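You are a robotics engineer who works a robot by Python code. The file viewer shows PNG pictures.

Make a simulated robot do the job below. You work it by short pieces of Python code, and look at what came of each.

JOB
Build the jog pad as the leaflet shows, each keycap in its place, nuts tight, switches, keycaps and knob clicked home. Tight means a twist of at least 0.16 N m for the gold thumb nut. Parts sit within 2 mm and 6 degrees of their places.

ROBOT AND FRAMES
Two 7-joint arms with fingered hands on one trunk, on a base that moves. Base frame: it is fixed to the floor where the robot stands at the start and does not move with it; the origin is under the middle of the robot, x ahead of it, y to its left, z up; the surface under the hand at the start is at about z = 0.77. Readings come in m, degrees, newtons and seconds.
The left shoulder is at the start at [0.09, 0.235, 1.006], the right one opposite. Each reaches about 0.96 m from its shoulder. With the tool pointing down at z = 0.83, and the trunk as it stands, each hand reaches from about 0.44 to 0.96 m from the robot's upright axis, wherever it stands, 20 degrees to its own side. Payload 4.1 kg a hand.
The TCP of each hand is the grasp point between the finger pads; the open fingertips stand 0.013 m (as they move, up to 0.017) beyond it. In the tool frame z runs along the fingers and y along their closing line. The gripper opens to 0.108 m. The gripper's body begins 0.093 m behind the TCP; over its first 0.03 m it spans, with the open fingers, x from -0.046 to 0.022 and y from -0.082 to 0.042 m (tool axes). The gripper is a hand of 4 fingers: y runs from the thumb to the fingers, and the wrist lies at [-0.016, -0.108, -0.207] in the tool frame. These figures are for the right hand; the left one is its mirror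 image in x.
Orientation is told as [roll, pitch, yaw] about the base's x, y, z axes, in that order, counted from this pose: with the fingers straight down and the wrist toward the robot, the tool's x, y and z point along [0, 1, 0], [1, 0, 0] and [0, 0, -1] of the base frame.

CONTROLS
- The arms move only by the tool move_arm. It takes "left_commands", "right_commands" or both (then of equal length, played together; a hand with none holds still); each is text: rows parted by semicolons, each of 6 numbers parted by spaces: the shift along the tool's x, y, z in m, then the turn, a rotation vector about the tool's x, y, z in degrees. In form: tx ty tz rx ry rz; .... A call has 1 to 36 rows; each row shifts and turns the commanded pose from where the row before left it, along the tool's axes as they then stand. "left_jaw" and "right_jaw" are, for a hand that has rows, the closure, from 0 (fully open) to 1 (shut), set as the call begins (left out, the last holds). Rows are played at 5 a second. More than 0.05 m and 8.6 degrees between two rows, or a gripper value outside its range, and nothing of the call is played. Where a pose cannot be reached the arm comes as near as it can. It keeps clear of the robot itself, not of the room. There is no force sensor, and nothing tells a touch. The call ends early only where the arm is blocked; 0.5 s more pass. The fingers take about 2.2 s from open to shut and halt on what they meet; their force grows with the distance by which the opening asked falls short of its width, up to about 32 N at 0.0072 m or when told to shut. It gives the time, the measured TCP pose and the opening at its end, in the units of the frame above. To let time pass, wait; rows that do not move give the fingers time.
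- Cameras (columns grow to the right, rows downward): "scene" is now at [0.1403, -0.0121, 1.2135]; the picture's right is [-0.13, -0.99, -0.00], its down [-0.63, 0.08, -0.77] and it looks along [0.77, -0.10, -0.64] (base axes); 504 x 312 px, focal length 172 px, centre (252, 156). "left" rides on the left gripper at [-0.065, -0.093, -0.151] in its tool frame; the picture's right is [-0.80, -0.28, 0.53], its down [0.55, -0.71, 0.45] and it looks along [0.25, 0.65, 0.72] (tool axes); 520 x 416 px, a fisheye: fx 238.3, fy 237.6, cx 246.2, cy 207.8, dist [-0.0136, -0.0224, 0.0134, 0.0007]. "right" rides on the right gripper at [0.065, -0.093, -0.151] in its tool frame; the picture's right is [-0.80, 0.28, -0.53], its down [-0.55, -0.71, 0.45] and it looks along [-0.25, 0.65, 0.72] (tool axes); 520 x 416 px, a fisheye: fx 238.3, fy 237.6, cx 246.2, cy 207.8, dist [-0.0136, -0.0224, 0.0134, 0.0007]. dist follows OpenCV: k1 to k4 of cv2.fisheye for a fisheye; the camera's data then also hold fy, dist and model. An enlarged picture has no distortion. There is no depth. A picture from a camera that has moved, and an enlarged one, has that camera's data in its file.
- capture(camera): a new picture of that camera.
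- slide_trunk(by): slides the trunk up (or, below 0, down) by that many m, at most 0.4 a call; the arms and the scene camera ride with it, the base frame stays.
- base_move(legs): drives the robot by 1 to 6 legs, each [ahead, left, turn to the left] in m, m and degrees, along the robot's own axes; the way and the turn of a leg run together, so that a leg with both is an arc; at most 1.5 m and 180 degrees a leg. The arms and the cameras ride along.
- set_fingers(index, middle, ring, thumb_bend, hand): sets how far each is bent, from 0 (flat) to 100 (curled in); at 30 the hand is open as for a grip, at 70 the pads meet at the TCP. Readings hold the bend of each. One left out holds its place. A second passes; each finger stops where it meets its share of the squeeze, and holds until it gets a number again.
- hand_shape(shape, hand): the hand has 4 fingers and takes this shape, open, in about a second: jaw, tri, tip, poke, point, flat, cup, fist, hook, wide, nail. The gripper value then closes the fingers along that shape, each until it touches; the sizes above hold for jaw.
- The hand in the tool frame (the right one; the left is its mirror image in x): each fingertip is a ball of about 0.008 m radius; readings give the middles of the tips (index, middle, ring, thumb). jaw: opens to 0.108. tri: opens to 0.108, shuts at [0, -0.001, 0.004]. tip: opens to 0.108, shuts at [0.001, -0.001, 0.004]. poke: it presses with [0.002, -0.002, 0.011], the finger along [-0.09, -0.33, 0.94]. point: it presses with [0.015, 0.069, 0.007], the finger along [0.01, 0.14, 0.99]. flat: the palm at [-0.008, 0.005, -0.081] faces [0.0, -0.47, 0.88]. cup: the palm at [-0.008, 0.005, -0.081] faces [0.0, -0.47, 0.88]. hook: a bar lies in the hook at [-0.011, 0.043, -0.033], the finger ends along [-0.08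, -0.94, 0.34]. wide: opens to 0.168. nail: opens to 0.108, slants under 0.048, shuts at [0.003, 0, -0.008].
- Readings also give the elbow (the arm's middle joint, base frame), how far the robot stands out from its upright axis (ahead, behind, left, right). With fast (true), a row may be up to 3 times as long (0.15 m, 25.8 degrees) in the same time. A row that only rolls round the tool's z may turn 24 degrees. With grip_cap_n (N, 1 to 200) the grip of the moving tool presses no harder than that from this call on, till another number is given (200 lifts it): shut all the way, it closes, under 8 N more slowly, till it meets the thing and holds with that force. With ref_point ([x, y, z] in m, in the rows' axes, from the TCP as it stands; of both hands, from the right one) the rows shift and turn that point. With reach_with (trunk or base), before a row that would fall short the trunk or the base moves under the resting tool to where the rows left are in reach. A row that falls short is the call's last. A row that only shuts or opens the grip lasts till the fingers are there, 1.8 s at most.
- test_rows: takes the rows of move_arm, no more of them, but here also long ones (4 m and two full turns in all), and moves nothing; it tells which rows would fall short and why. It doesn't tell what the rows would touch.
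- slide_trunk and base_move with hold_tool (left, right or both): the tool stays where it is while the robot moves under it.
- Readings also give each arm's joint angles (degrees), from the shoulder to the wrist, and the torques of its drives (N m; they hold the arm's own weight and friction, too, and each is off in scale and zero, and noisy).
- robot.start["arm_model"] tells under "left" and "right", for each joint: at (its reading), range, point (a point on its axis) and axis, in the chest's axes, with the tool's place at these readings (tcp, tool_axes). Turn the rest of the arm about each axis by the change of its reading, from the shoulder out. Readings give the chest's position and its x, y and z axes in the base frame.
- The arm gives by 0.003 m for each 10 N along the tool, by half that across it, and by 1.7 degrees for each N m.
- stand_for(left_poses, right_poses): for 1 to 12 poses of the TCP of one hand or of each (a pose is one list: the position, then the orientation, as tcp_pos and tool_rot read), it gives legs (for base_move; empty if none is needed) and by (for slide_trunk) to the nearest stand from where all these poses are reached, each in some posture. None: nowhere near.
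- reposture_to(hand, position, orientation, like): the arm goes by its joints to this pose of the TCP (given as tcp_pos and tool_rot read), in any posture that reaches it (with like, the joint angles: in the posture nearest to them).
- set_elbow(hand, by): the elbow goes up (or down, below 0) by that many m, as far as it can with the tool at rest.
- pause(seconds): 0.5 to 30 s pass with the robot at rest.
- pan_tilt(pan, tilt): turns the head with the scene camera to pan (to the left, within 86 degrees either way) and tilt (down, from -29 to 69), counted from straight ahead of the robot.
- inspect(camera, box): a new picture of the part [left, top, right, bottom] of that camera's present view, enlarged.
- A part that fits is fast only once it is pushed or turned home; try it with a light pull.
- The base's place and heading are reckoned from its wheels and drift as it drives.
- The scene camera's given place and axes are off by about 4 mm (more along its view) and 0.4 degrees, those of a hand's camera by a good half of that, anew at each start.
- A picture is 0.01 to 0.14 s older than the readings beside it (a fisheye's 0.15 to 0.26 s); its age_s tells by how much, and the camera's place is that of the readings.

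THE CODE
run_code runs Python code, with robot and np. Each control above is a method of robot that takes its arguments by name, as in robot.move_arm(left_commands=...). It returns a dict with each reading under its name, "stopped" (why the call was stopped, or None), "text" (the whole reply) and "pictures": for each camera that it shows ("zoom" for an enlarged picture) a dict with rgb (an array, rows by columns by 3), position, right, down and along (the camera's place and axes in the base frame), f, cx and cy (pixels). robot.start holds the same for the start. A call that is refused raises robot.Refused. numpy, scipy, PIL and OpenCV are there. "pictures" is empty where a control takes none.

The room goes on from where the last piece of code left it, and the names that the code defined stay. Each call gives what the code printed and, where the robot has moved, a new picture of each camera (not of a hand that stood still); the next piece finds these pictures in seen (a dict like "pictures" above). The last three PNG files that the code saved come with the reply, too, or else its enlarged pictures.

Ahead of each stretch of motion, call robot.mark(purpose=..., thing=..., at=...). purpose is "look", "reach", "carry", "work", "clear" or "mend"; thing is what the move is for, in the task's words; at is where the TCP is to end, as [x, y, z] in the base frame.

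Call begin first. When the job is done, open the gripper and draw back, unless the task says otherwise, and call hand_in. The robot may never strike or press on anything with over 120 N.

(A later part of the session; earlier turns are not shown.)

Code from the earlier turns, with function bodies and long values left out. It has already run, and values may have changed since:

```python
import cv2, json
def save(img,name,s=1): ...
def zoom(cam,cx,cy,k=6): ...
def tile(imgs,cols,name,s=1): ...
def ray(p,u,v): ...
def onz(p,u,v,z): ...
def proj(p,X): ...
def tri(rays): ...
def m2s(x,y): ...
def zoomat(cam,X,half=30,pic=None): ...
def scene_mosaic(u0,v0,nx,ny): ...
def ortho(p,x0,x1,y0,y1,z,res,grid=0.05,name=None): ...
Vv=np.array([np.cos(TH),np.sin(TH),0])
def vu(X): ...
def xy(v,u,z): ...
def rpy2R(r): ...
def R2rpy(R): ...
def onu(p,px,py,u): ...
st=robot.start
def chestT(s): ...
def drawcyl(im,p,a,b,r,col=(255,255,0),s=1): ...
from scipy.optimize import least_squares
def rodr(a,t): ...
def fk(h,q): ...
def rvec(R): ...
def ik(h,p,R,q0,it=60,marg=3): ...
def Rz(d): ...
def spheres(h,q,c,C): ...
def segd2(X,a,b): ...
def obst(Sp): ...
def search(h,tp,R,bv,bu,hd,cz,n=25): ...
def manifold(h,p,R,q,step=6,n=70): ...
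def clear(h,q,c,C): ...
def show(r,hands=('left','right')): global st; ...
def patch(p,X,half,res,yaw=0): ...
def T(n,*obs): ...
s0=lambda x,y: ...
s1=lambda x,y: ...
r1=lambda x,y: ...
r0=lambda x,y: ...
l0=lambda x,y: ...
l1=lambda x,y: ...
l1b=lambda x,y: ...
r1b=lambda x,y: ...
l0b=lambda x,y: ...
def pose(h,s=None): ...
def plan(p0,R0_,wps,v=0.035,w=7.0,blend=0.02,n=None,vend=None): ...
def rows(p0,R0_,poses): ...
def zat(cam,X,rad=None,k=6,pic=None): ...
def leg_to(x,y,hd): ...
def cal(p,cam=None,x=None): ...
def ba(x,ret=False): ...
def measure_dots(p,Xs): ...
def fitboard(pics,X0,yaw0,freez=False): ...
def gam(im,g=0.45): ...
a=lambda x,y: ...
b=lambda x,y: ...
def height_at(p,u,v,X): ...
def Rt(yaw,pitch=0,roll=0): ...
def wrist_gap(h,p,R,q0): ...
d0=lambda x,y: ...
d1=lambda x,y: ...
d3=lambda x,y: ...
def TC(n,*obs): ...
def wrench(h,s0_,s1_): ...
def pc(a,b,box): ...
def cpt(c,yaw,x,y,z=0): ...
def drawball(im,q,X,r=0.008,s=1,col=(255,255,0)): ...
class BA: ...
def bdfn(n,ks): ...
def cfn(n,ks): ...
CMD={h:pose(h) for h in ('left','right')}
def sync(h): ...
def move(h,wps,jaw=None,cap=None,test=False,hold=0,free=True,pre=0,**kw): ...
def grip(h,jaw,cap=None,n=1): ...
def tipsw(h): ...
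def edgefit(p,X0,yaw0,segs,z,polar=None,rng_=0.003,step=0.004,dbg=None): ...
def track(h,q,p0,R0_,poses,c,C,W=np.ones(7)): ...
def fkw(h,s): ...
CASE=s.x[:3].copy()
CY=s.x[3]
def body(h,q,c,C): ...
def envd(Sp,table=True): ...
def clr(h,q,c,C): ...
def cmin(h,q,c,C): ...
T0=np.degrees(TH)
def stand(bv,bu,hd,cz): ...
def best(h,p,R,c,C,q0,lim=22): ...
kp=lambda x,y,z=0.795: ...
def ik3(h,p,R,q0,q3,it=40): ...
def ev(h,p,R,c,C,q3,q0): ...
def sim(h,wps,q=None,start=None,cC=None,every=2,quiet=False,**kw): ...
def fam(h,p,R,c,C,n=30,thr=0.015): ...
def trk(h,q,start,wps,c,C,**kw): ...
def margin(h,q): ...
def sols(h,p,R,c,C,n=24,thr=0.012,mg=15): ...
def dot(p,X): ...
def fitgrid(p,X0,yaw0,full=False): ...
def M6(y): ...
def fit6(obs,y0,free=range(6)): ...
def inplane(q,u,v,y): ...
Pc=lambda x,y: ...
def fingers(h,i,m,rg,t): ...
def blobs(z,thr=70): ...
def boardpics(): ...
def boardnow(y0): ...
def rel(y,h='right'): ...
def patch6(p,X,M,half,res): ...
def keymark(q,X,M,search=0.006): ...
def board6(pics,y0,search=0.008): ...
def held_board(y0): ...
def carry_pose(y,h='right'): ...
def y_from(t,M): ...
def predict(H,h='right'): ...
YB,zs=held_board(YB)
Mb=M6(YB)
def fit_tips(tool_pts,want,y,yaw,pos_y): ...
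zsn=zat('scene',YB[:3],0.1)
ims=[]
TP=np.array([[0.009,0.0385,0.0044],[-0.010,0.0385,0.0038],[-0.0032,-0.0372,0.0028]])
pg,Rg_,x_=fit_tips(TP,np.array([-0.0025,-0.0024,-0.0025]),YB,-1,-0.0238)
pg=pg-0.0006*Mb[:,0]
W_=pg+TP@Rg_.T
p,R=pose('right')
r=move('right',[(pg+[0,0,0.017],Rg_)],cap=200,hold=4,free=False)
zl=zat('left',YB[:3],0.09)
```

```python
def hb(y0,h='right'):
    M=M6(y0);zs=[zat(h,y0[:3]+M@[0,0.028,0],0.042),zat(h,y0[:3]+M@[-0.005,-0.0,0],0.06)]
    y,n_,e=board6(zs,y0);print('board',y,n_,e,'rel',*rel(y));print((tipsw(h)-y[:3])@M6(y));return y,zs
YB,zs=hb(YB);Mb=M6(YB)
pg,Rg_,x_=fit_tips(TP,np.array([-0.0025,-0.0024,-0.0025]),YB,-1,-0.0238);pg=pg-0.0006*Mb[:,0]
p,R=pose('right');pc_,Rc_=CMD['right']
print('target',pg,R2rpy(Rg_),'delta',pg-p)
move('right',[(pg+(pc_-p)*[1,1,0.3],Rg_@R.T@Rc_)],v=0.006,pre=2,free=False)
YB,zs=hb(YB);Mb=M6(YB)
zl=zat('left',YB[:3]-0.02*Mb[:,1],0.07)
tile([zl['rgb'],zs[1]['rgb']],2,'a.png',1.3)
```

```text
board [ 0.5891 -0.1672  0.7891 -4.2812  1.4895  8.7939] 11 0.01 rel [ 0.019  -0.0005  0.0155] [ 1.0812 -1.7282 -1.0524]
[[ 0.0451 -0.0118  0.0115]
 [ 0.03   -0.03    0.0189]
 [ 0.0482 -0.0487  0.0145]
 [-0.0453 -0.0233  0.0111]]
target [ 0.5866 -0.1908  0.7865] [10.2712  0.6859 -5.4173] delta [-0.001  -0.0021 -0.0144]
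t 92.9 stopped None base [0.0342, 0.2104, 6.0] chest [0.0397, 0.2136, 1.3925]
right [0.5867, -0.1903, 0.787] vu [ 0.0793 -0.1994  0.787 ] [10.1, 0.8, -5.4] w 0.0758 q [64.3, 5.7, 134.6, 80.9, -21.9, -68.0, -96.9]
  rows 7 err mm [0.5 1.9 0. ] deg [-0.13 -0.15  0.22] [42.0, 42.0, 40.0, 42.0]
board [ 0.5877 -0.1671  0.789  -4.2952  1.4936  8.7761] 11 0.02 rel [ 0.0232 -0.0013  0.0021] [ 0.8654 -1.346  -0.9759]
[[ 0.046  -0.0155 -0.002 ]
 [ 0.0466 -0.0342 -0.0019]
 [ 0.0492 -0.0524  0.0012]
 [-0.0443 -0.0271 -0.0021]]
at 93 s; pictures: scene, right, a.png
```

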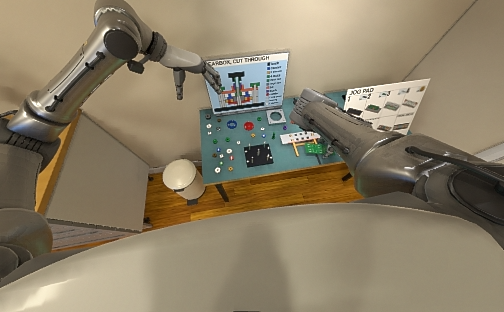

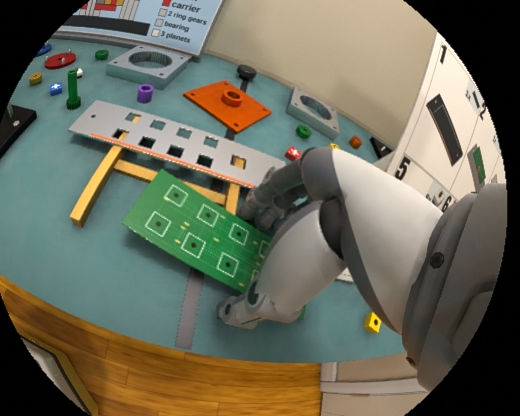

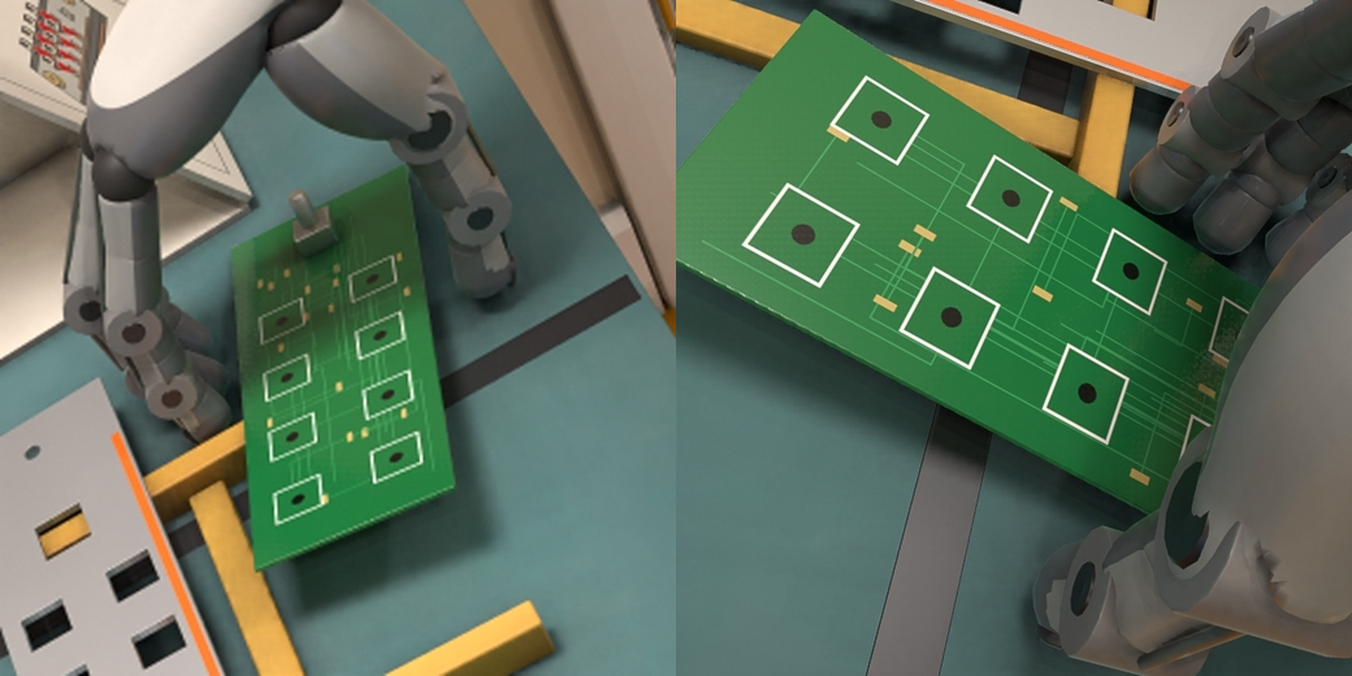

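```python
robot.mark(purpose='reach',thing='green board',at=[float(x) for x in pg])
move('right',[(CMD['right'][0]+[0,0,-0.0006],None)],cap=5,free=False)
r=fingers('right',50,50.2,40,48)
r=show(robot.pause(seconds=1.5),('right',));print(r['right_bend'],r['right_fingertips'])
YB,zs=hb(YB);Mb=M6(YB)
zl=zat('left',YB[:3]-0.02*Mb[:,1],0.07)
tile([zl['rgb'],zs[1]['rgb']],2,'a.png',1.3)
```

```text
t 93.6 stopped None base [0.0342, 0.2104, 6.0] chest [0.0395, 0.2135, 1.3926]
right [0.5859, -0.1897, 0.7863] vu [ 0.0786 -0.1987  0.7863] [10.2, 0.8, -5.5] w 0.0758 q [64.2, 5.7, 134.7, 81.0, -21.7, -68.0, -97.0]
  rows 1 err mm [-0.3  2.5 -0.1] deg [-0.03 -0.16  0.12] [42.0, 42.0, 40.0, 42.0]
t 94.8 stopped None base [0.0342, 0.2104, 6.0] chest [0.0397, 0.2135, 1.3925]
right [0.5859, -0.1894, 0.786] vu [ 0.0786 -0.1984  0.786 ] [10.2, 0.8, -5.5] w 0.0599 q [64.2, 5.7, 134.7, 80.9, -21.7, -68.0, -96.9]
   [49.0, 46.0, 40.0, 46.0] [[0.008, 0.0347, 0.0055], [-0.0094, 0.0397, 0.0037], [-0.0283, 0.0489, 0.0005], [-0.0043, -0.0389, 0.003]]
t 96.3 stopped None base [0.0342, 0.2104, 6.0] chest [0.0397, 0.2135, 1.3925]
right [0.586, -0.1895, 0.786] vu [ 0.0787 -0.1986  0.786 ] [10.3, 0.8, -5.5] w 0.06 q [64.2, 5.7, 134.7, 80.9, -21.8, -68.0, -96.9]
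[49.0, 49.0, 40.0, 47.0] [[0.0085, 0.0359, 0.0047], [-0.0086, 0.0357, 0.0037], [-0.0283, 0.0489, 0.0005], [-0.0043, -0.0389, 0.003]]
board [ 0.5849 -0.168   0.7884 -2.4223  1.2575  8.8227] 11 0.04 rel [ 0.0214 -0.0031  0.0015] [ 0.9622 -1.5322 -2.9586]
[[ 0.0384 -0.0148 -0.0029]
 [ 0.0373 -0.0319 -0.0024]
 [ 0.0494 -0.0523  0.0005]
 [-0.037  -0.0237 -0.0028]]
at 96 s; pictures: scene, right, a.png
```

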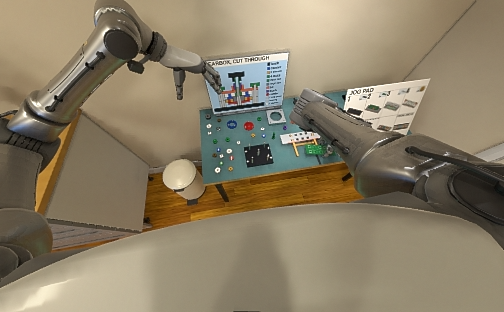

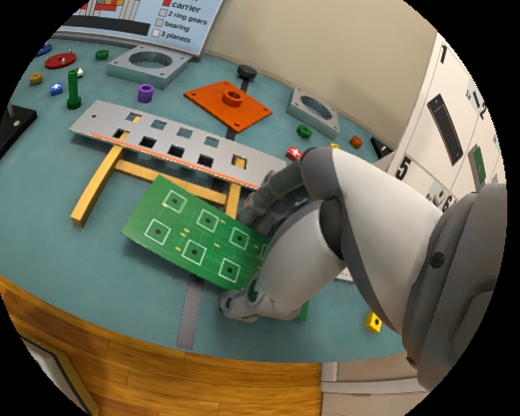

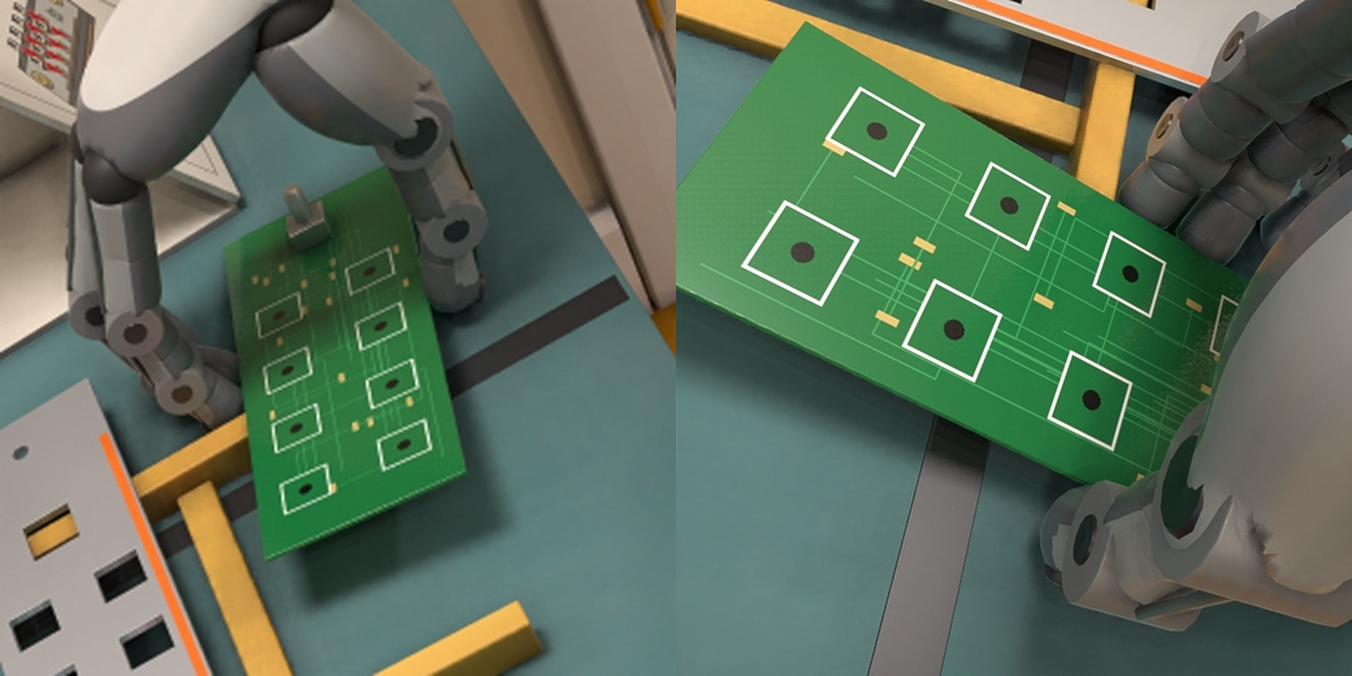

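```python
H=carry_pose(YB)
robot.mark(purpose='carry',thing='green board',at=[0.586,-0.19,0.80])
r=move('right',[(CMD['right'][0]+[0,0,0.008],None)],v=0.003,free=False);print(r['right_fingertips'])
YB,zs=hb(predict(H));Mb=M6(YB)
zl=zat('left',YB[:3]-0.02*Mb[:,1],0.07)
tile([zl['rgb'],zs[1]['rgb']],2,'a.png',1.3)
```

```text
t 97.6 stopped None base [0.0342, 0.2104, 6.0] chest [0.0398, 0.2134, 1.3925]
right [0.5876, -0.1917, 0.7939] vu [ 0.08   -0.2009  0.7939] [10.3, 0.8, -5.5] w 0.0592 q [65.0, 5.5, 134.3, 82.2, -22.3, -68.8, -96.5]
  rows 5 err mm [ 1.4  0.5 -0.5] deg [ 0.07 -0.17  0.12] [49.0, 50.0, 40.0, 49.0]
[[0.0082, 0.0355, 0.0041], [-0.0091, 0.0353, 0.0031], [-0.0283, 0.0489, 0.0005], [-0.0036, -0.0385, 0.0032]]
board [ 0.5854 -0.1676  0.7917 -2.9456  0.4386 -1.7451] 11 0.03 rel [ 0.0229 -0.0045  0.0065] [ -0.1701 -12.0707  -2.5788]
[[ 0.0393 -0.0167 -0.001 ]
 [ 0.0383 -0.0338 -0.0037]
 [ 0.051  -0.0537 -0.0053]
 [-0.0352 -0.0251 -0.0021]]
at 98 s; pictures: scene, right, a.png
```

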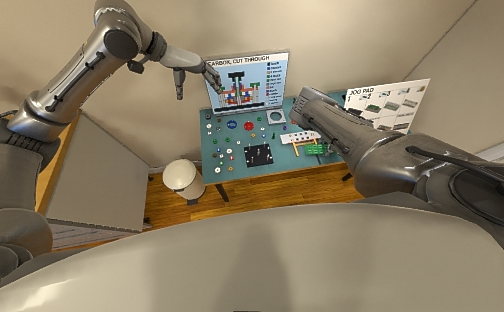

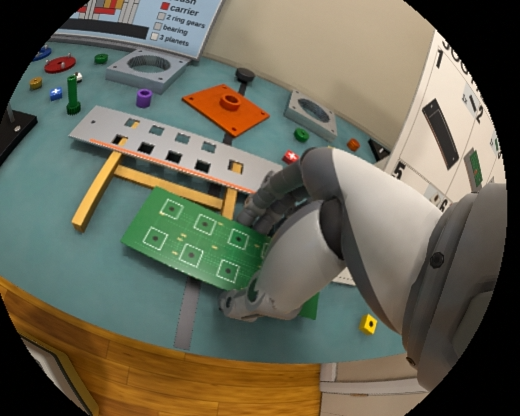

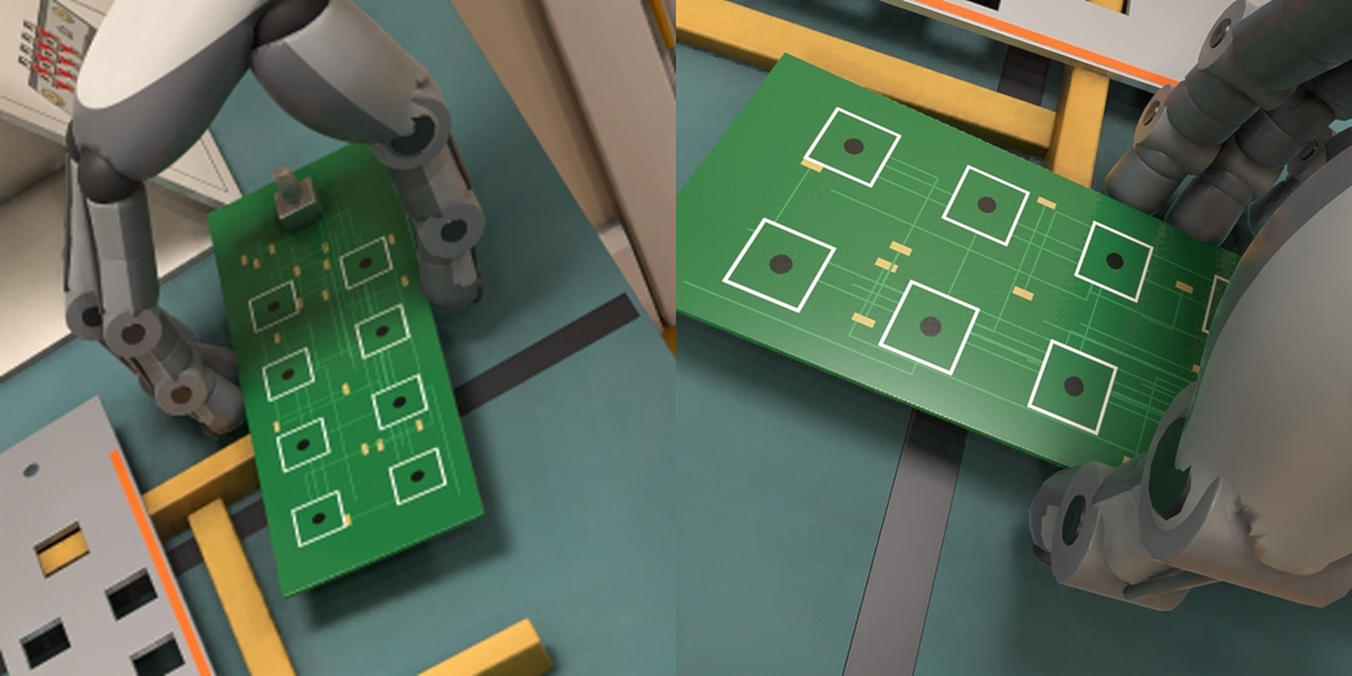

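```python
r=show(robot.pause(seconds=1.0),('right',));print(r['right_bend'],r['right_fingertips'])
YB,zs=hb(YB);Mb=M6(YB)
zl=zat('left',YB[:3]-0.02*Mb[:,1],0.07)
tile([zl['rgb'],zs[1]['rgb']],2,'a.png',1.3)
```

```text
t 98.6 stopped None base [0.0342, 0.2104, 6.0] chest [0.0398, 0.2134, 1.3925]
right [0.5875, -0.1916, 0.7936] vu [ 0.08   -0.2008  0.7936] [10.3, 0.8, -5.5] w 0.0592 q [65.0, 5.5, 134.3, 82.2, -22.3, -68.8, -96.5]
[49.0, 50.0, 40.0, 49.0] [[0.0082, 0.0355, 0.0041], [-0.0091, 0.0353, 0.0031], [-0.0283, 0.0489, 0.0005], [-0.0036, -0.0385, 0.0032]]
board [ 0.5852 -0.1676  0.7914 -2.9286  0.4339 -1.7587] 10 0.02 rel [ 0.0229 -0.0046  0.0065] [ -0.1739 -12.0843  -2.5962]
[[ 0.0394 -0.0166 -0.0011]
 [ 0.0384 -0.0337 -0.0037]
 [ 0.0511 -0.0536 -0.0053]
 [-0.0351 -0.025  -0.0021]]
at 99 s; pictures: scene, a.png
```

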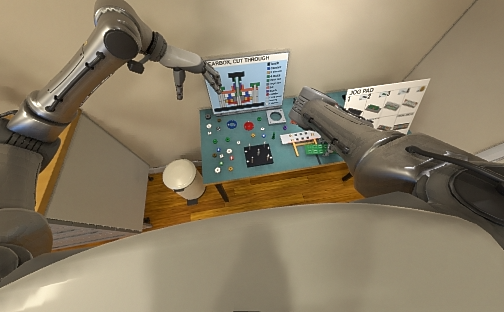

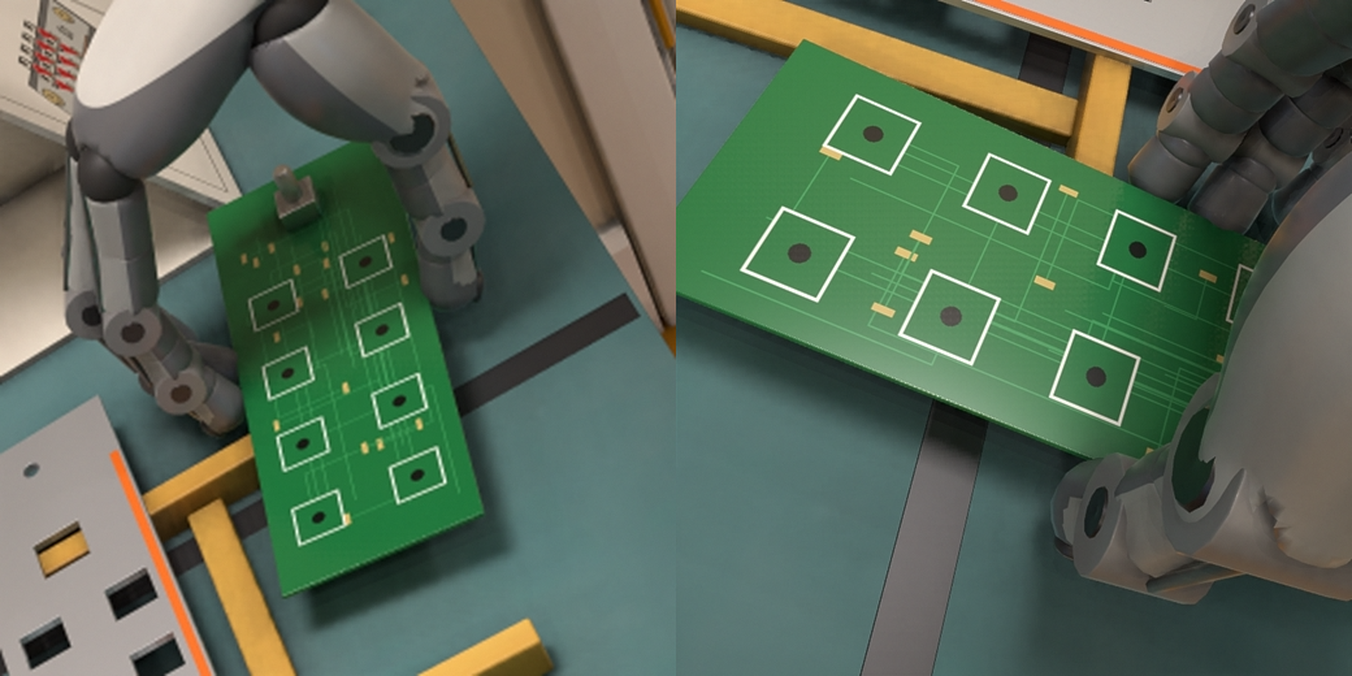

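```python
H=carry_pose(YB)
r=move('right',[(CMD['right'][0]+[0,0,0.02],None)],n=1,free=False);print(r['right_fingertips'])
YB,zs=hb(predict(H));Mb=M6(YB)
zl=zat('left',YB[:3]-0.02*Mb[:,1],0.07)
tile([zl['rgb'],zs[1]['rgb']],2,'a.png',1.0)
```

```text
t 99.3 stopped None base [0.0342, 0.2104, 6.0] chest [0.0402, 0.2134, 1.3926]
right [0.5876, -0.1905, 0.8128] vu [ 0.0802 -0.1997  0.8128] [10.2, 0.8, -5.5] w 0.0592 q [67.5, 5.8, 134.9, 85.6, -24.0, -70.4, -97.3]
  rows 1 err mm [ 1.4  1.7 -1.6] deg [-0.03 -0.16  0.12] [49.0, 50.0, 40.0, 49.0]
[[0.0082, 0.0355, 0.0041], [-0.0091, 0.0353, 0.0031], [-0.0283, 0.0489, 0.0005], [-0.0036, -0.0385, 0.0032]]
board [ 0.5854 -0.1672  0.8116 -3.0829  0.3967 -2.4093] 10 0.03 rel [ 0.0224 -0.0044  0.0053] [ -0.2386 -12.6326  -2.4437]
[[ 0.0393 -0.0157 -0.0023]
 [ 0.0383 -0.0328 -0.0051]
 [ 0.0511 -0.0527 -0.0069]
 [-0.0352 -0.0244 -0.0033]]
at 99 s; pictures: scene, right, a.png
```

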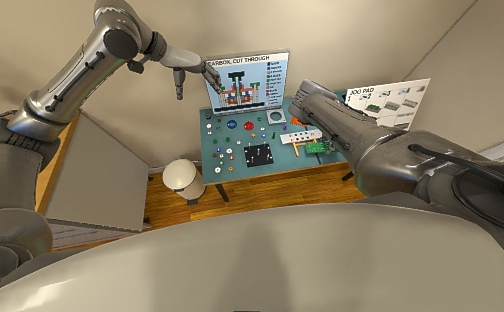

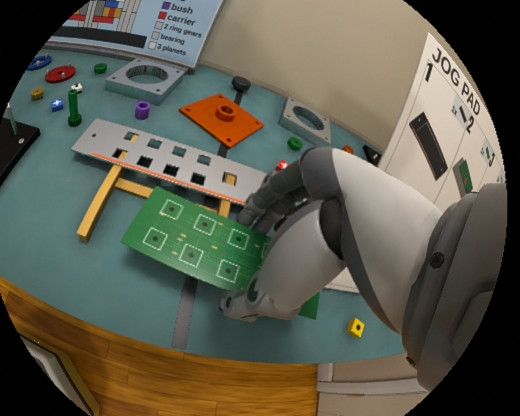

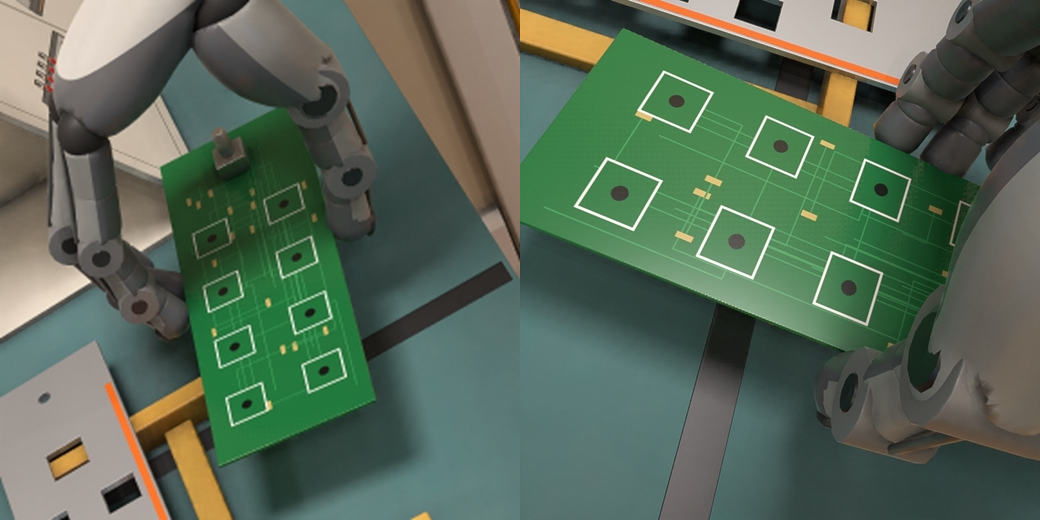

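```python
zprev=zs;H=carry_pose(YB)
r=fingers('right',51.2,51.2,None,49.5)
YB,zs=hb(predict(H));Mb=M6(YB)
zl=zat('left',YB[:3]-0.02*Mb[:,1],0.07)
tile([zl['rgb'],zs[1]['rgb']],2,'a.png',1.0)
```

```text
t 100.1 stopped None base [0.0342, 0.2104, 6.0] chest [0.0405, 0.2129, 1.3927]
right [0.588, -0.1909, 0.8127] vu [ 0.0805 -0.2001  0.8127] [10.3, 0.8, -5.5] w 0.0588 q [67.5, 5.8, 134.9, 85.5, -24.1, -70.4, -97.2]
   [50.0, 50.0, 40.0, 46.0] [[0.0088, 0.0332, 0.005], [-0.0096, 0.0351, 0.0048], [-0.0283, 0.0489, 0.0005], [-0.0038, -0.0386, 0.003]]
board [ 0.585  -0.1692  0.8132 -2.4721  1.3151  3.121 ] 10 0.04 rel [ 0.0211 -0.0051  0.0034] [ 0.8658 -7.2332 -2.9485]
[[ 0.0376 -0.014  -0.0027]
 [ 0.0386 -0.0323 -0.0048]
 [ 0.0513 -0.0521 -0.0027]
 [-0.0347 -0.0229 -0.0031]]
at 100 s; pictures: scene, a.png
```

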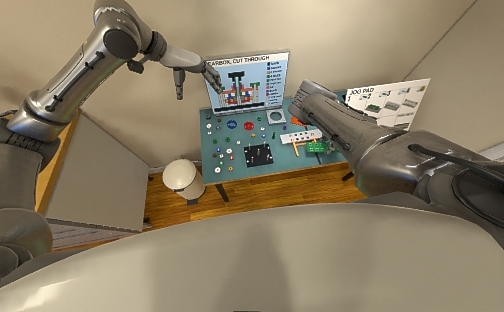

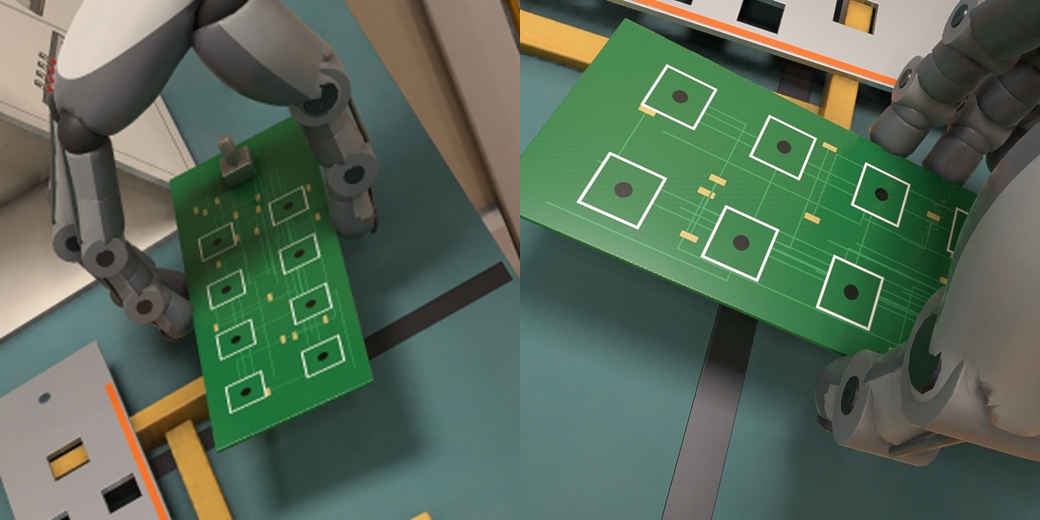

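```python
H=carry_pose(YB);HB=H
def hand_for(H,X,M):
    R=M@H[1].T;return X-R@H[0],R
p,R=pose('right');print(vu(pose('left')[0]),vu(np.array(st['chest position'])))
# lift at present stand
pl=xy(0.14,-0.19,1.10);Rl=Rt(5,3,5)
ql,(pe,Re)=sim('right',[(xy(0.085,-0.195,0.88),None),(pl,Rl)],v=0.03,every=4)
c0,C0=chestT(st)
Mfin=M6([0,0,0,CY,0,-5]);Xfin=cpt(CASE,CY,0,0.015,0.0035+0.003)
pf,Rf=hand_for(H,Xfin,Mfin);print('final',vu(pf),R2rpy(Rf))
for bv,bu in [(-0.245,-0.15),(-0.26,-0.15),(-0.275,-0.15),(-0.26,-0.12),(-0.26,-0.18)]:
    cA,CA=stand(bv,bu,0,1.393);cA=cA+np.array([0.0025,0.0007,-0.0036])+(c0-np.r_[st['robot x, y, heading'][:2],1.393])
    pA=cA+CA@C0.T@(pe-c0);RA=CA@C0.T@Re
    print('---',bv,bu,vu(pA))
    wps=[(pf+[0,0,0.27]+Vv*-0.01,Rt(5.2,4,2)),(pf+[0,0,0.07],Rt(5.2,5.5,2)),(pf+[0,0,0.025],Rt(5.2,5.5,2)),(pf,Rf)]
    qe,_=sim('right',wps,q=ql,start=(pA,RA),cC=(cA,CA),v=0.02,quiet=True)
    print(clr('right',qe,cA,CA))
tile([zl['rgb']],1,'a.png',0.3)
```

```text
[0.1405 0.3403 1.191 ] [-0.423   0.2574  1.3927]
0 [ 0.08  -0.2    0.826] [ 69   6 134  87 -25 -71 -97] ((0.168, 'leaf'), (0.171, 'table'), (0.023, 'leaf')) 
4 [ 0.098 -0.194  0.933] [ 80   4 129  98 -35 -77 -96] ((0.201, 'leaf'), (0.219, 'leaf'), (0.043, 'leaf')) 
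8 [ 0.126 -0.191  1.044] [ 90   3 123 102 -48 -81 -92] ((0.262, 'leaf'), (0.263, 'leaf'), (0.065, 'leaf')) 
11 [ 0.14 -0.19  1.1 ] [ 95   3 119 101 -54 -83 -90] ((0.304, 'leaf'), (0.3, 'leaf'), (0.093, 'leaf')) 
rows 12 worst (0.023, 'leaf', 2, 0) end [ 95   3 119 101 -54 -83 -90] 
final [ 0.4131 -0.6013  0.7923] [ 2.2588 -0.9357  5.2566]
--- -0.245 -0.15 [ 0.3281 -0.5954  1.0989]
rows 20 worst (0.018, 'back', 2, 15) end [ 64   7 124  53 -31 -49 -87] 
((0.048, 'leaf'), (0.025, 'leaf'), (0.021, 'back'))
--- -0.26 -0.15 [ 0.3131 -0.5954  1.0989]
rows 21 worst (0.018, 'back', 2, 16) end [ 63   8 124  49 -33 -46 -83] 
((0.044, 'leaf'), (0.025, 'leaf'), (0.021, 'back'))
--- -0.275 -0.15 [ 0.2981 -0.5954  1.0989]
rows 21 worst (0.018, 'back', 2, 16) end [ 63  10 123  44 -35 -44 -80] 
((0.039, 'leaf'), (0.025, 'leaf'), (0.021, 'back'))
--- -0.26 -0.12 [ 0.3131 -0.5654  1.0989]
rows 21 worst (0.018, 'back', 2, 16) end [ 61  13 123  43 -34 -46 -82] 
((0.042, 'leaf'), (0.025, 'leaf'), (0.021, 'back'))
--- -0.26 -0.18 [ 0.3131 -0.6254  1.0989]
rows 21 worst (0.018, 'back', 2, 16) end [ 65   4 124  53 -32 -46 -84] 
((0.045, 'leaf'), (0.025, 'leaf'), (0.021, 'back'))
at 100 s; pictures: a.png
```

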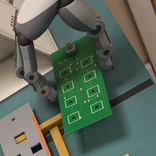

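```python
robot.mark(purpose='carry',thing='green board',at=[float(x) for x in pf])
r=move('right',[(xy(0.085,-0.195,0.88),None),(pl,Rl)],v=0.03)
YB,zs=hb(predict(H));H=carry_pose(YB)
if abs(rel(YB)[1][1]+7.2)<4:
    g=xy(-0.25-0.007,-0.15-0.007,0)
    r=show(robot.base_move(legs=[leg_to(g[0],g[1],T0)]));sync('right');sync('left')
    YB,zs=hb(predict(H));H=carry_pose(YB)
tile([zs[1]['rgb']],1,'a.png',1.0)
```

```text
t 102.9 stopped None base [0.0341, 0.2104, 6.0] chest [0.041, 0.213, 1.3884]
right [0.6471, -0.1727, 1.0992] vu [ 0.1412 -0.1881  1.0992] [5.1, 3.0, 5.1] w 0.0588 q [95.8, 2.9, 119.0, 101.9, -54.1, -82.6, -89.7]
  rows 12 err mm [ 1.   2.  -0.8] deg [0.1  0.01 0.09] [50.0, 50.0, 40.0, 46.0]
board [ 0.6413 -0.1513  1.0958  7.5931  3.295  -5.3898] 11 0.05 rel [ 0.0215 -0.0037  0.0056] [  0.2891 -10.625   -2.4937]
[[ 0.0365 -0.0148 -0.002 ]
 [ 0.0367 -0.032  -0.0053]
 [ 0.0504 -0.0521 -0.0041]
 [-0.036  -0.0238 -0.0022]]
t 105.7 stopped None base [0.2471, -0.1834, 5.7] chest [0.2509, -0.1785, 1.387]
left [0.8029, -0.0419, 1.192] vu [ 0.3095 -0.0738  1.192 ] [0.1, -0.1, -74.6] w 0.1074 q [53.1, 45.8, -36.6, 120.0, 83.5, -79.1, -6.8]
right [0.8541, -0.5687, 1.1015] vu [ 0.3067 -0.6031  1.1015] [5.0, 3.0, 4.7] w 0.0588 q [95.7, 2.9, 119.0, 101.9, -54.0, -82.7, -89.7]
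board [ 0.8485 -0.5466  1.0977  7.2713  3.3005 -5.7041] 11 0.08 rel [ 0.022  -0.0036  0.0059] [  0.2851 -10.8436  -2.573 ]
[[ 0.0363 -0.0155 -0.0018]
 [ 0.0366 -0.0327 -0.0052]
 [ 0.0502 -0.0528 -0.0041]
 [-0.0361 -0.0243 -0.002 ]]
at 106 s; pictures: scene, right, left, a.png
```

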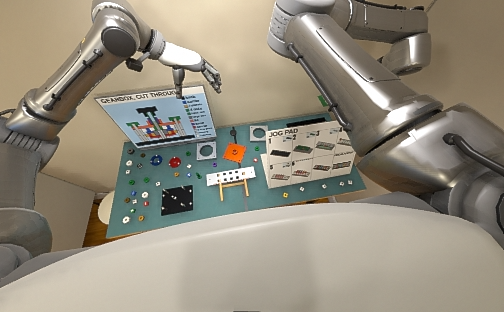

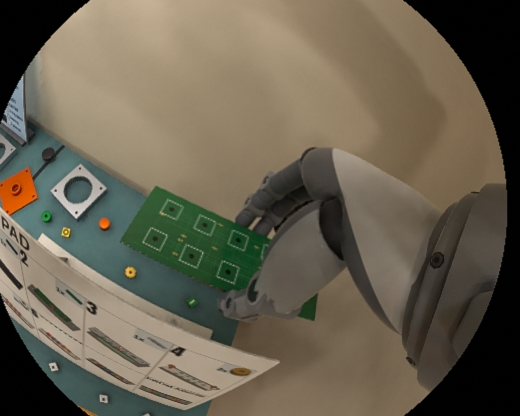

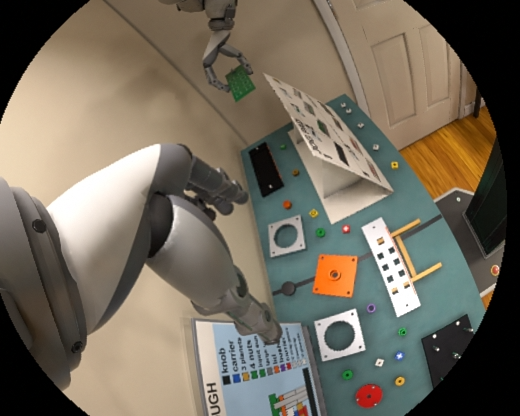

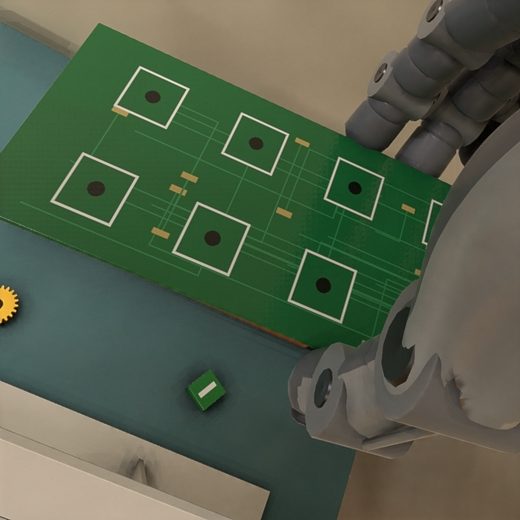

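```python
def rect(hx,hy,z=0): return np.array([[hx,hy,z],[-hx,hy,z],[-hx,-hy,z],[hx,-hy,z]])
def poly(im,q,P,col=(255,255,0),closed=True,s=1):
    uv=(proj(q,P)+0.5)*s-0.5;cv2.polylines(im,[(uv*16).astype(np.int32)],closed,col,1,cv2.LINE_AA,4)
def up(im,s): return cv2.resize(im,None,fx=s,fy=s,interpolation=cv2.INTER_CUBIC)
def drawcase(z,c=None,yaw=None,s=2,g=0.6):
    c=CASE if c is None else c;yaw=CY if yaw is None else yaw;q=cal(z);im=up(gam(z['rgb'],g),s);M=Rz(yaw)
    poly(im,q,c+rect(0.04,0.118)@M.T,s=s);poly(im,q,c+rect(0.03075,0.08375)@M.T,(255,0,255),s=s)
    for sg in (1,-1): poly(im,q,c+np.array([[0,sg*0.103,0],[0,sg*0.103,0.011]])@M.T,(0,255,255),False,s)
    return im
zc=zat('left',CASE,0.14)
tile([drawcase(zc)],1,'a.png')
```

```text
at 106 s; pictures: a.png
```

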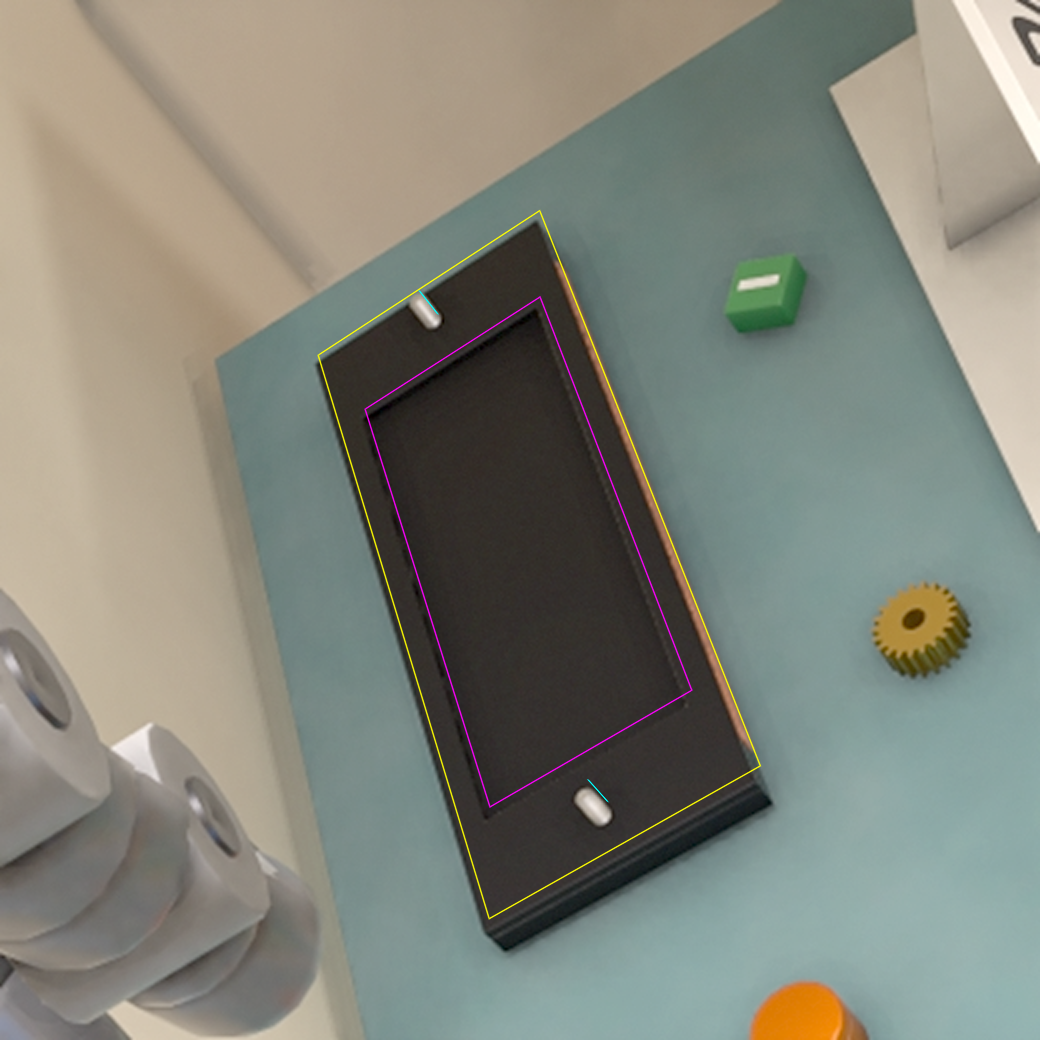

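```python
def fitcase(obs,c0,y0,free_z=False):
    """obs: list of (cal pic, uv array, case points)"""
    def f(x):
        c=np.r_[x[:2],x[3] if free_z else c0[2]];return np.concatenate([((proj(q,c+P@Rz(x[2]).T)-uv)/q['f']*np.linalg.norm(c-q['position'])*1000).ravel() for q,uv,P in obs])
    s=least_squares(f,np.r_[c0[:2],y0,c0[2]] if free_z else np.r_[c0[:2],y0],x_scale=[1e-3,1e-3,1,1e-3][:4 if free_z else 3]);x=s.x
    print('res mm',np.round(s.fun,1));return np.r_[x[:2],x[3] if free_z else c0[2]],x[2]
uv=np.array([(316,364),(539,222),(755,781),(484,929),(418,302),(584,796)])/2-0.25
Pc_=np.array([[.04,-.118,0],[-.04,-.118,0],[-.04,.118,0],[.04,.118,0],[0,-.103,.011],[0,.103,.011]])
CASE_old=CASE.copy();print(fitcase([(cal(zc),uv,Pc_)],CASE,CY,True))
CASE,CY=fitcase([(cal(zc),uv,Pc_)],CASE,CY);print(CASE,CY,CASE-CASE_old)
# leaflet top edge check
pl_=robot.capture(camera='right')['pictures']['right'];q_=cal(pl_,'right');im=up(pl_['rgb'],2)
poly(im,q_,[xy(0.236,u_,1.036) for u_ in np.linspace(-0.708,-0.289,20)],closed=False,s=2)
pl2=robot.capture(camera='left')['pictures']['left'];q2_=cal(pl2,'left');im2=up(pl2['rgb'],2)
poly(im2,q2_,[xy(0.236,u_,1.036) for u_ in np.linspace(-0.708,-0.289,20)],closed=False,s=2)
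poly(im2,q2_,[xy(0.507,u_,0.771) for u_ in np.linspace(-0.75,0.2,20)],closed=False,s=2)
tile([im,im2],2,'a.png',0.9)
Mfin=M6([0,0,0,CY,0,-5]);Xfin=cpt(CASE,CY,0,0.015,0.0065)
pf,Rf=hand_for(H,Xfin,Mfin);print('final',vu(pf),R2rpy(Rf))
Rd=Rt(R2rpy(Rf)[2],5.5,R2rpy(Rf)[0])
wps=[(pf+[0,0,0.27]+Vv*-0.01,Rt(5.2,4,5)),(pf+[0,0,0.10],Rd),(pf+[0,0,0.03],Rd)]
sim('right',wps,v=0.025)
```

```text
res mm [ 0.3  0.3 -0.1 -0.1 -0.  -0.1  0.   0.7  0.  -0.1 -0.3 -0.7]
(array([ 0.9571, -0.5484,  0.781 ]), np.float64(7.906346284127441))
res mm [ 0.1  0.1 -0.2 -0.4  0.3  0.1  0.   1.1 -0.2 -0.4 -0.2 -0.6]
[ 0.9562 -0.5463  0.7831] 7.93527927868151 [0.0013 0.004  0.    ]
final [ 0.4134 -0.5988  0.7933] [ 5.8514 -0.2656  5.364 ]
0 [ 0.316 -0.603  1.098] [ 95   3 119 100 -54 -82 -88] ((0.192, 'back'), (0.221, 'leaf'), (0.087, 'leaf')) 
2 [ 0.356 -0.601  1.082] [ 94   3 119  92 -54 -77 -82] ((0.15, 'back'), (0.199, 'back'), (0.077, 'back')) 
4 [ 0.399 -0.599  1.062] [ 91   4 119  82 -55 -72 -76] ((0.106, 'back'), (0.154, 'back'), (0.033, 'back')) 
6 [ 0.406 -0.599  1.015] [ 87   4 120  77 -52 -69 -75] ((0.097, 'back'), (0.145, 'back'), (0.026, 'back')) 
8 [ 0.409 -0.599  0.967] [ 83   4 121  72 -50 -65 -75] ((0.092, 'back'), (0.118, 'leaf'), (0.023, 'back')) 
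10 [ 0.412 -0.599  0.919] [ 78   5 122  66 -48 -61 -74] ((0.088, 'back'), (0.084, 'leaf'), (0.02, 'back')) 
12 [ 0.413 -0.599  0.871] [ 73   7 123  58 -46 -57 -73] ((0.085, 'back'), (0.057, 'leaf'), (0.018, 'back')) 
14 [ 0.413 -0.599  0.83 ] [ 68   8 123  51 -45 -52 -72] ((0.084, 'leaf'), (0.042, 'leaf'), (0.018, 'back')) 
15 [ 0.413 -0.599  0.823] [ 67   8 123  49 -45 -51 -71] ((0.079, 'leaf'), (0.04, 'leaf'), (0.018, 'back')) 
rows 16 worst (0.018, 'back', 2, 11) end [ 67   8 123  49 -45 -51 -71]
at 106 s; pictures: a.png
```

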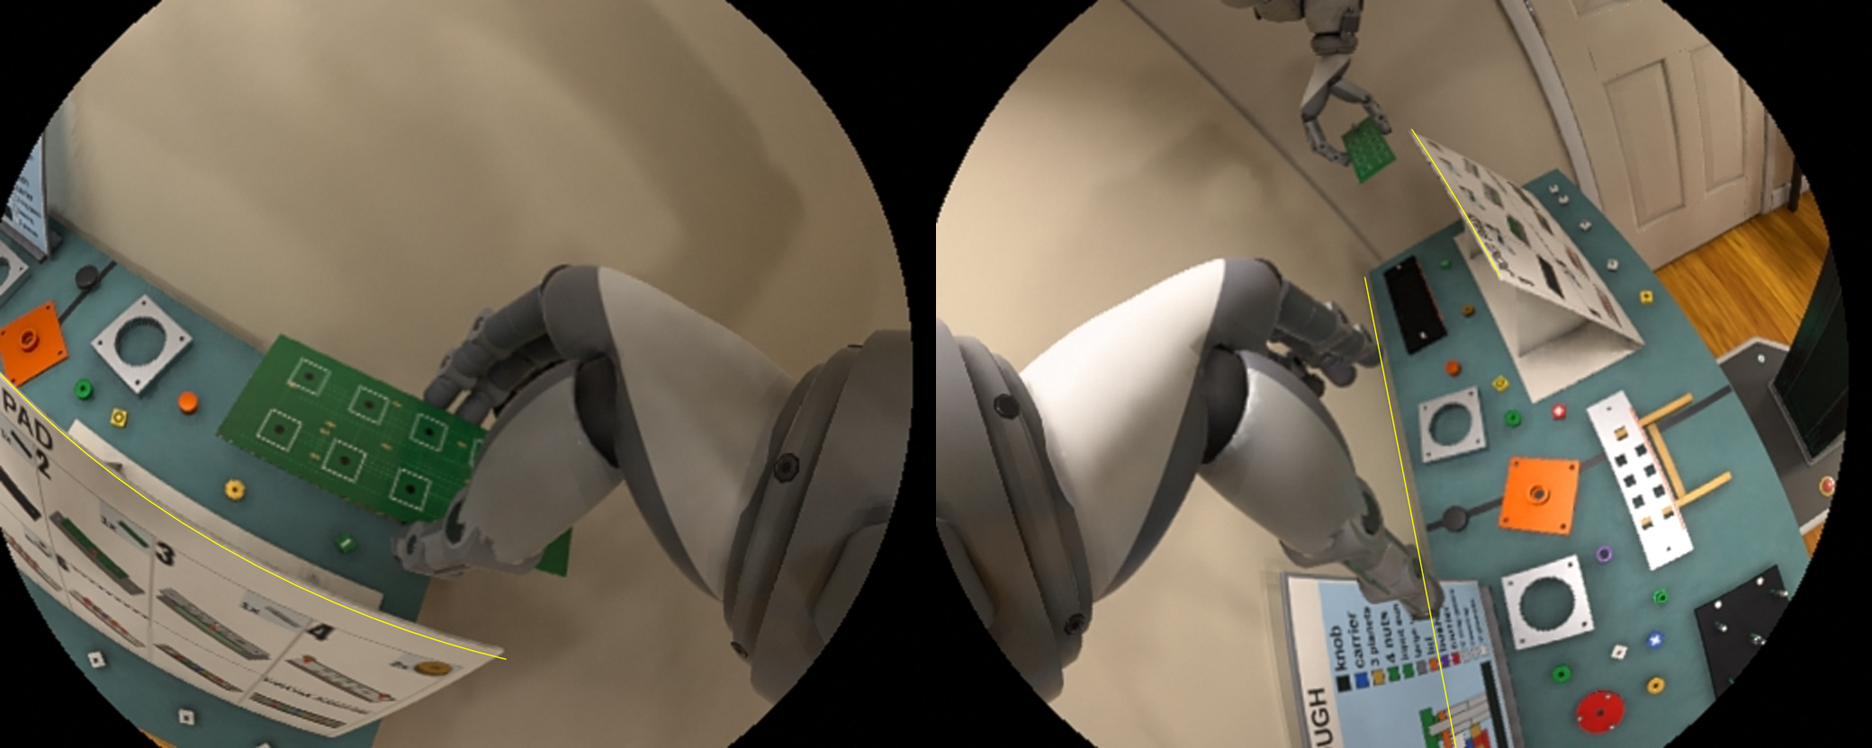

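```python
Rd=Rt(R2rpy(Rf)[2],4,R2rpy(Rf)[0])
r=move('right',[(pf+[0,0,0.27]+Vv*-0.01,Rt(5.2,4,5)),(pf+[0,0,0.10],Rd),(pf+[0,0,0.03],Rd)],v=0.025,free=False)
YB,zs=hb(predict(H));H=carry_pose(YB)
zc=zat('left',CASE,0.14);zr=zat('right',cpt(CASE,CY,0,0.08),0.06);zw=zat('left',xy(0.27,-0.6,1.0),0.2)
tile([drawcase(zc,s=1),drawcase(zr,s=1),zw['rgb'],zs[1]['rgb']],2,'a.png',1.4)
```

```text
t 109.5 stopped None base [0.247, -0.1833, 5.7] chest [0.2524, -0.1794, 1.3886]
right [0.9622, -0.5543, 0.8216] vu [ 0.4157 -0.5998  0.8216] [5.7, 4.1, 5.4] w 0.0588 q [67.0, 7.7, 121.9, 50.0, -41.7, -51.2, -73.3]
  rows 16 err mm [ 2.4 -0.8 -1.7] deg [-0.16  0.09  0.05] [49.0, 50.0, 40.0, 48.0]
board [ 0.9562 -0.5322  0.8182  7.978   4.368  -4.9551] 1 9 rel [ 0.022  -0.0036  0.0059] [  0.2851 -10.8436  -2.573 ]
[[ 0.0378 -0.0148 -0.0019]
 [ 0.0358 -0.0319 -0.005 ]
 [ 0.0502 -0.0528 -0.0041]
 [-0.0361 -0.0246 -0.0012]]
at 109 s; pictures: scene, right, a.png
```

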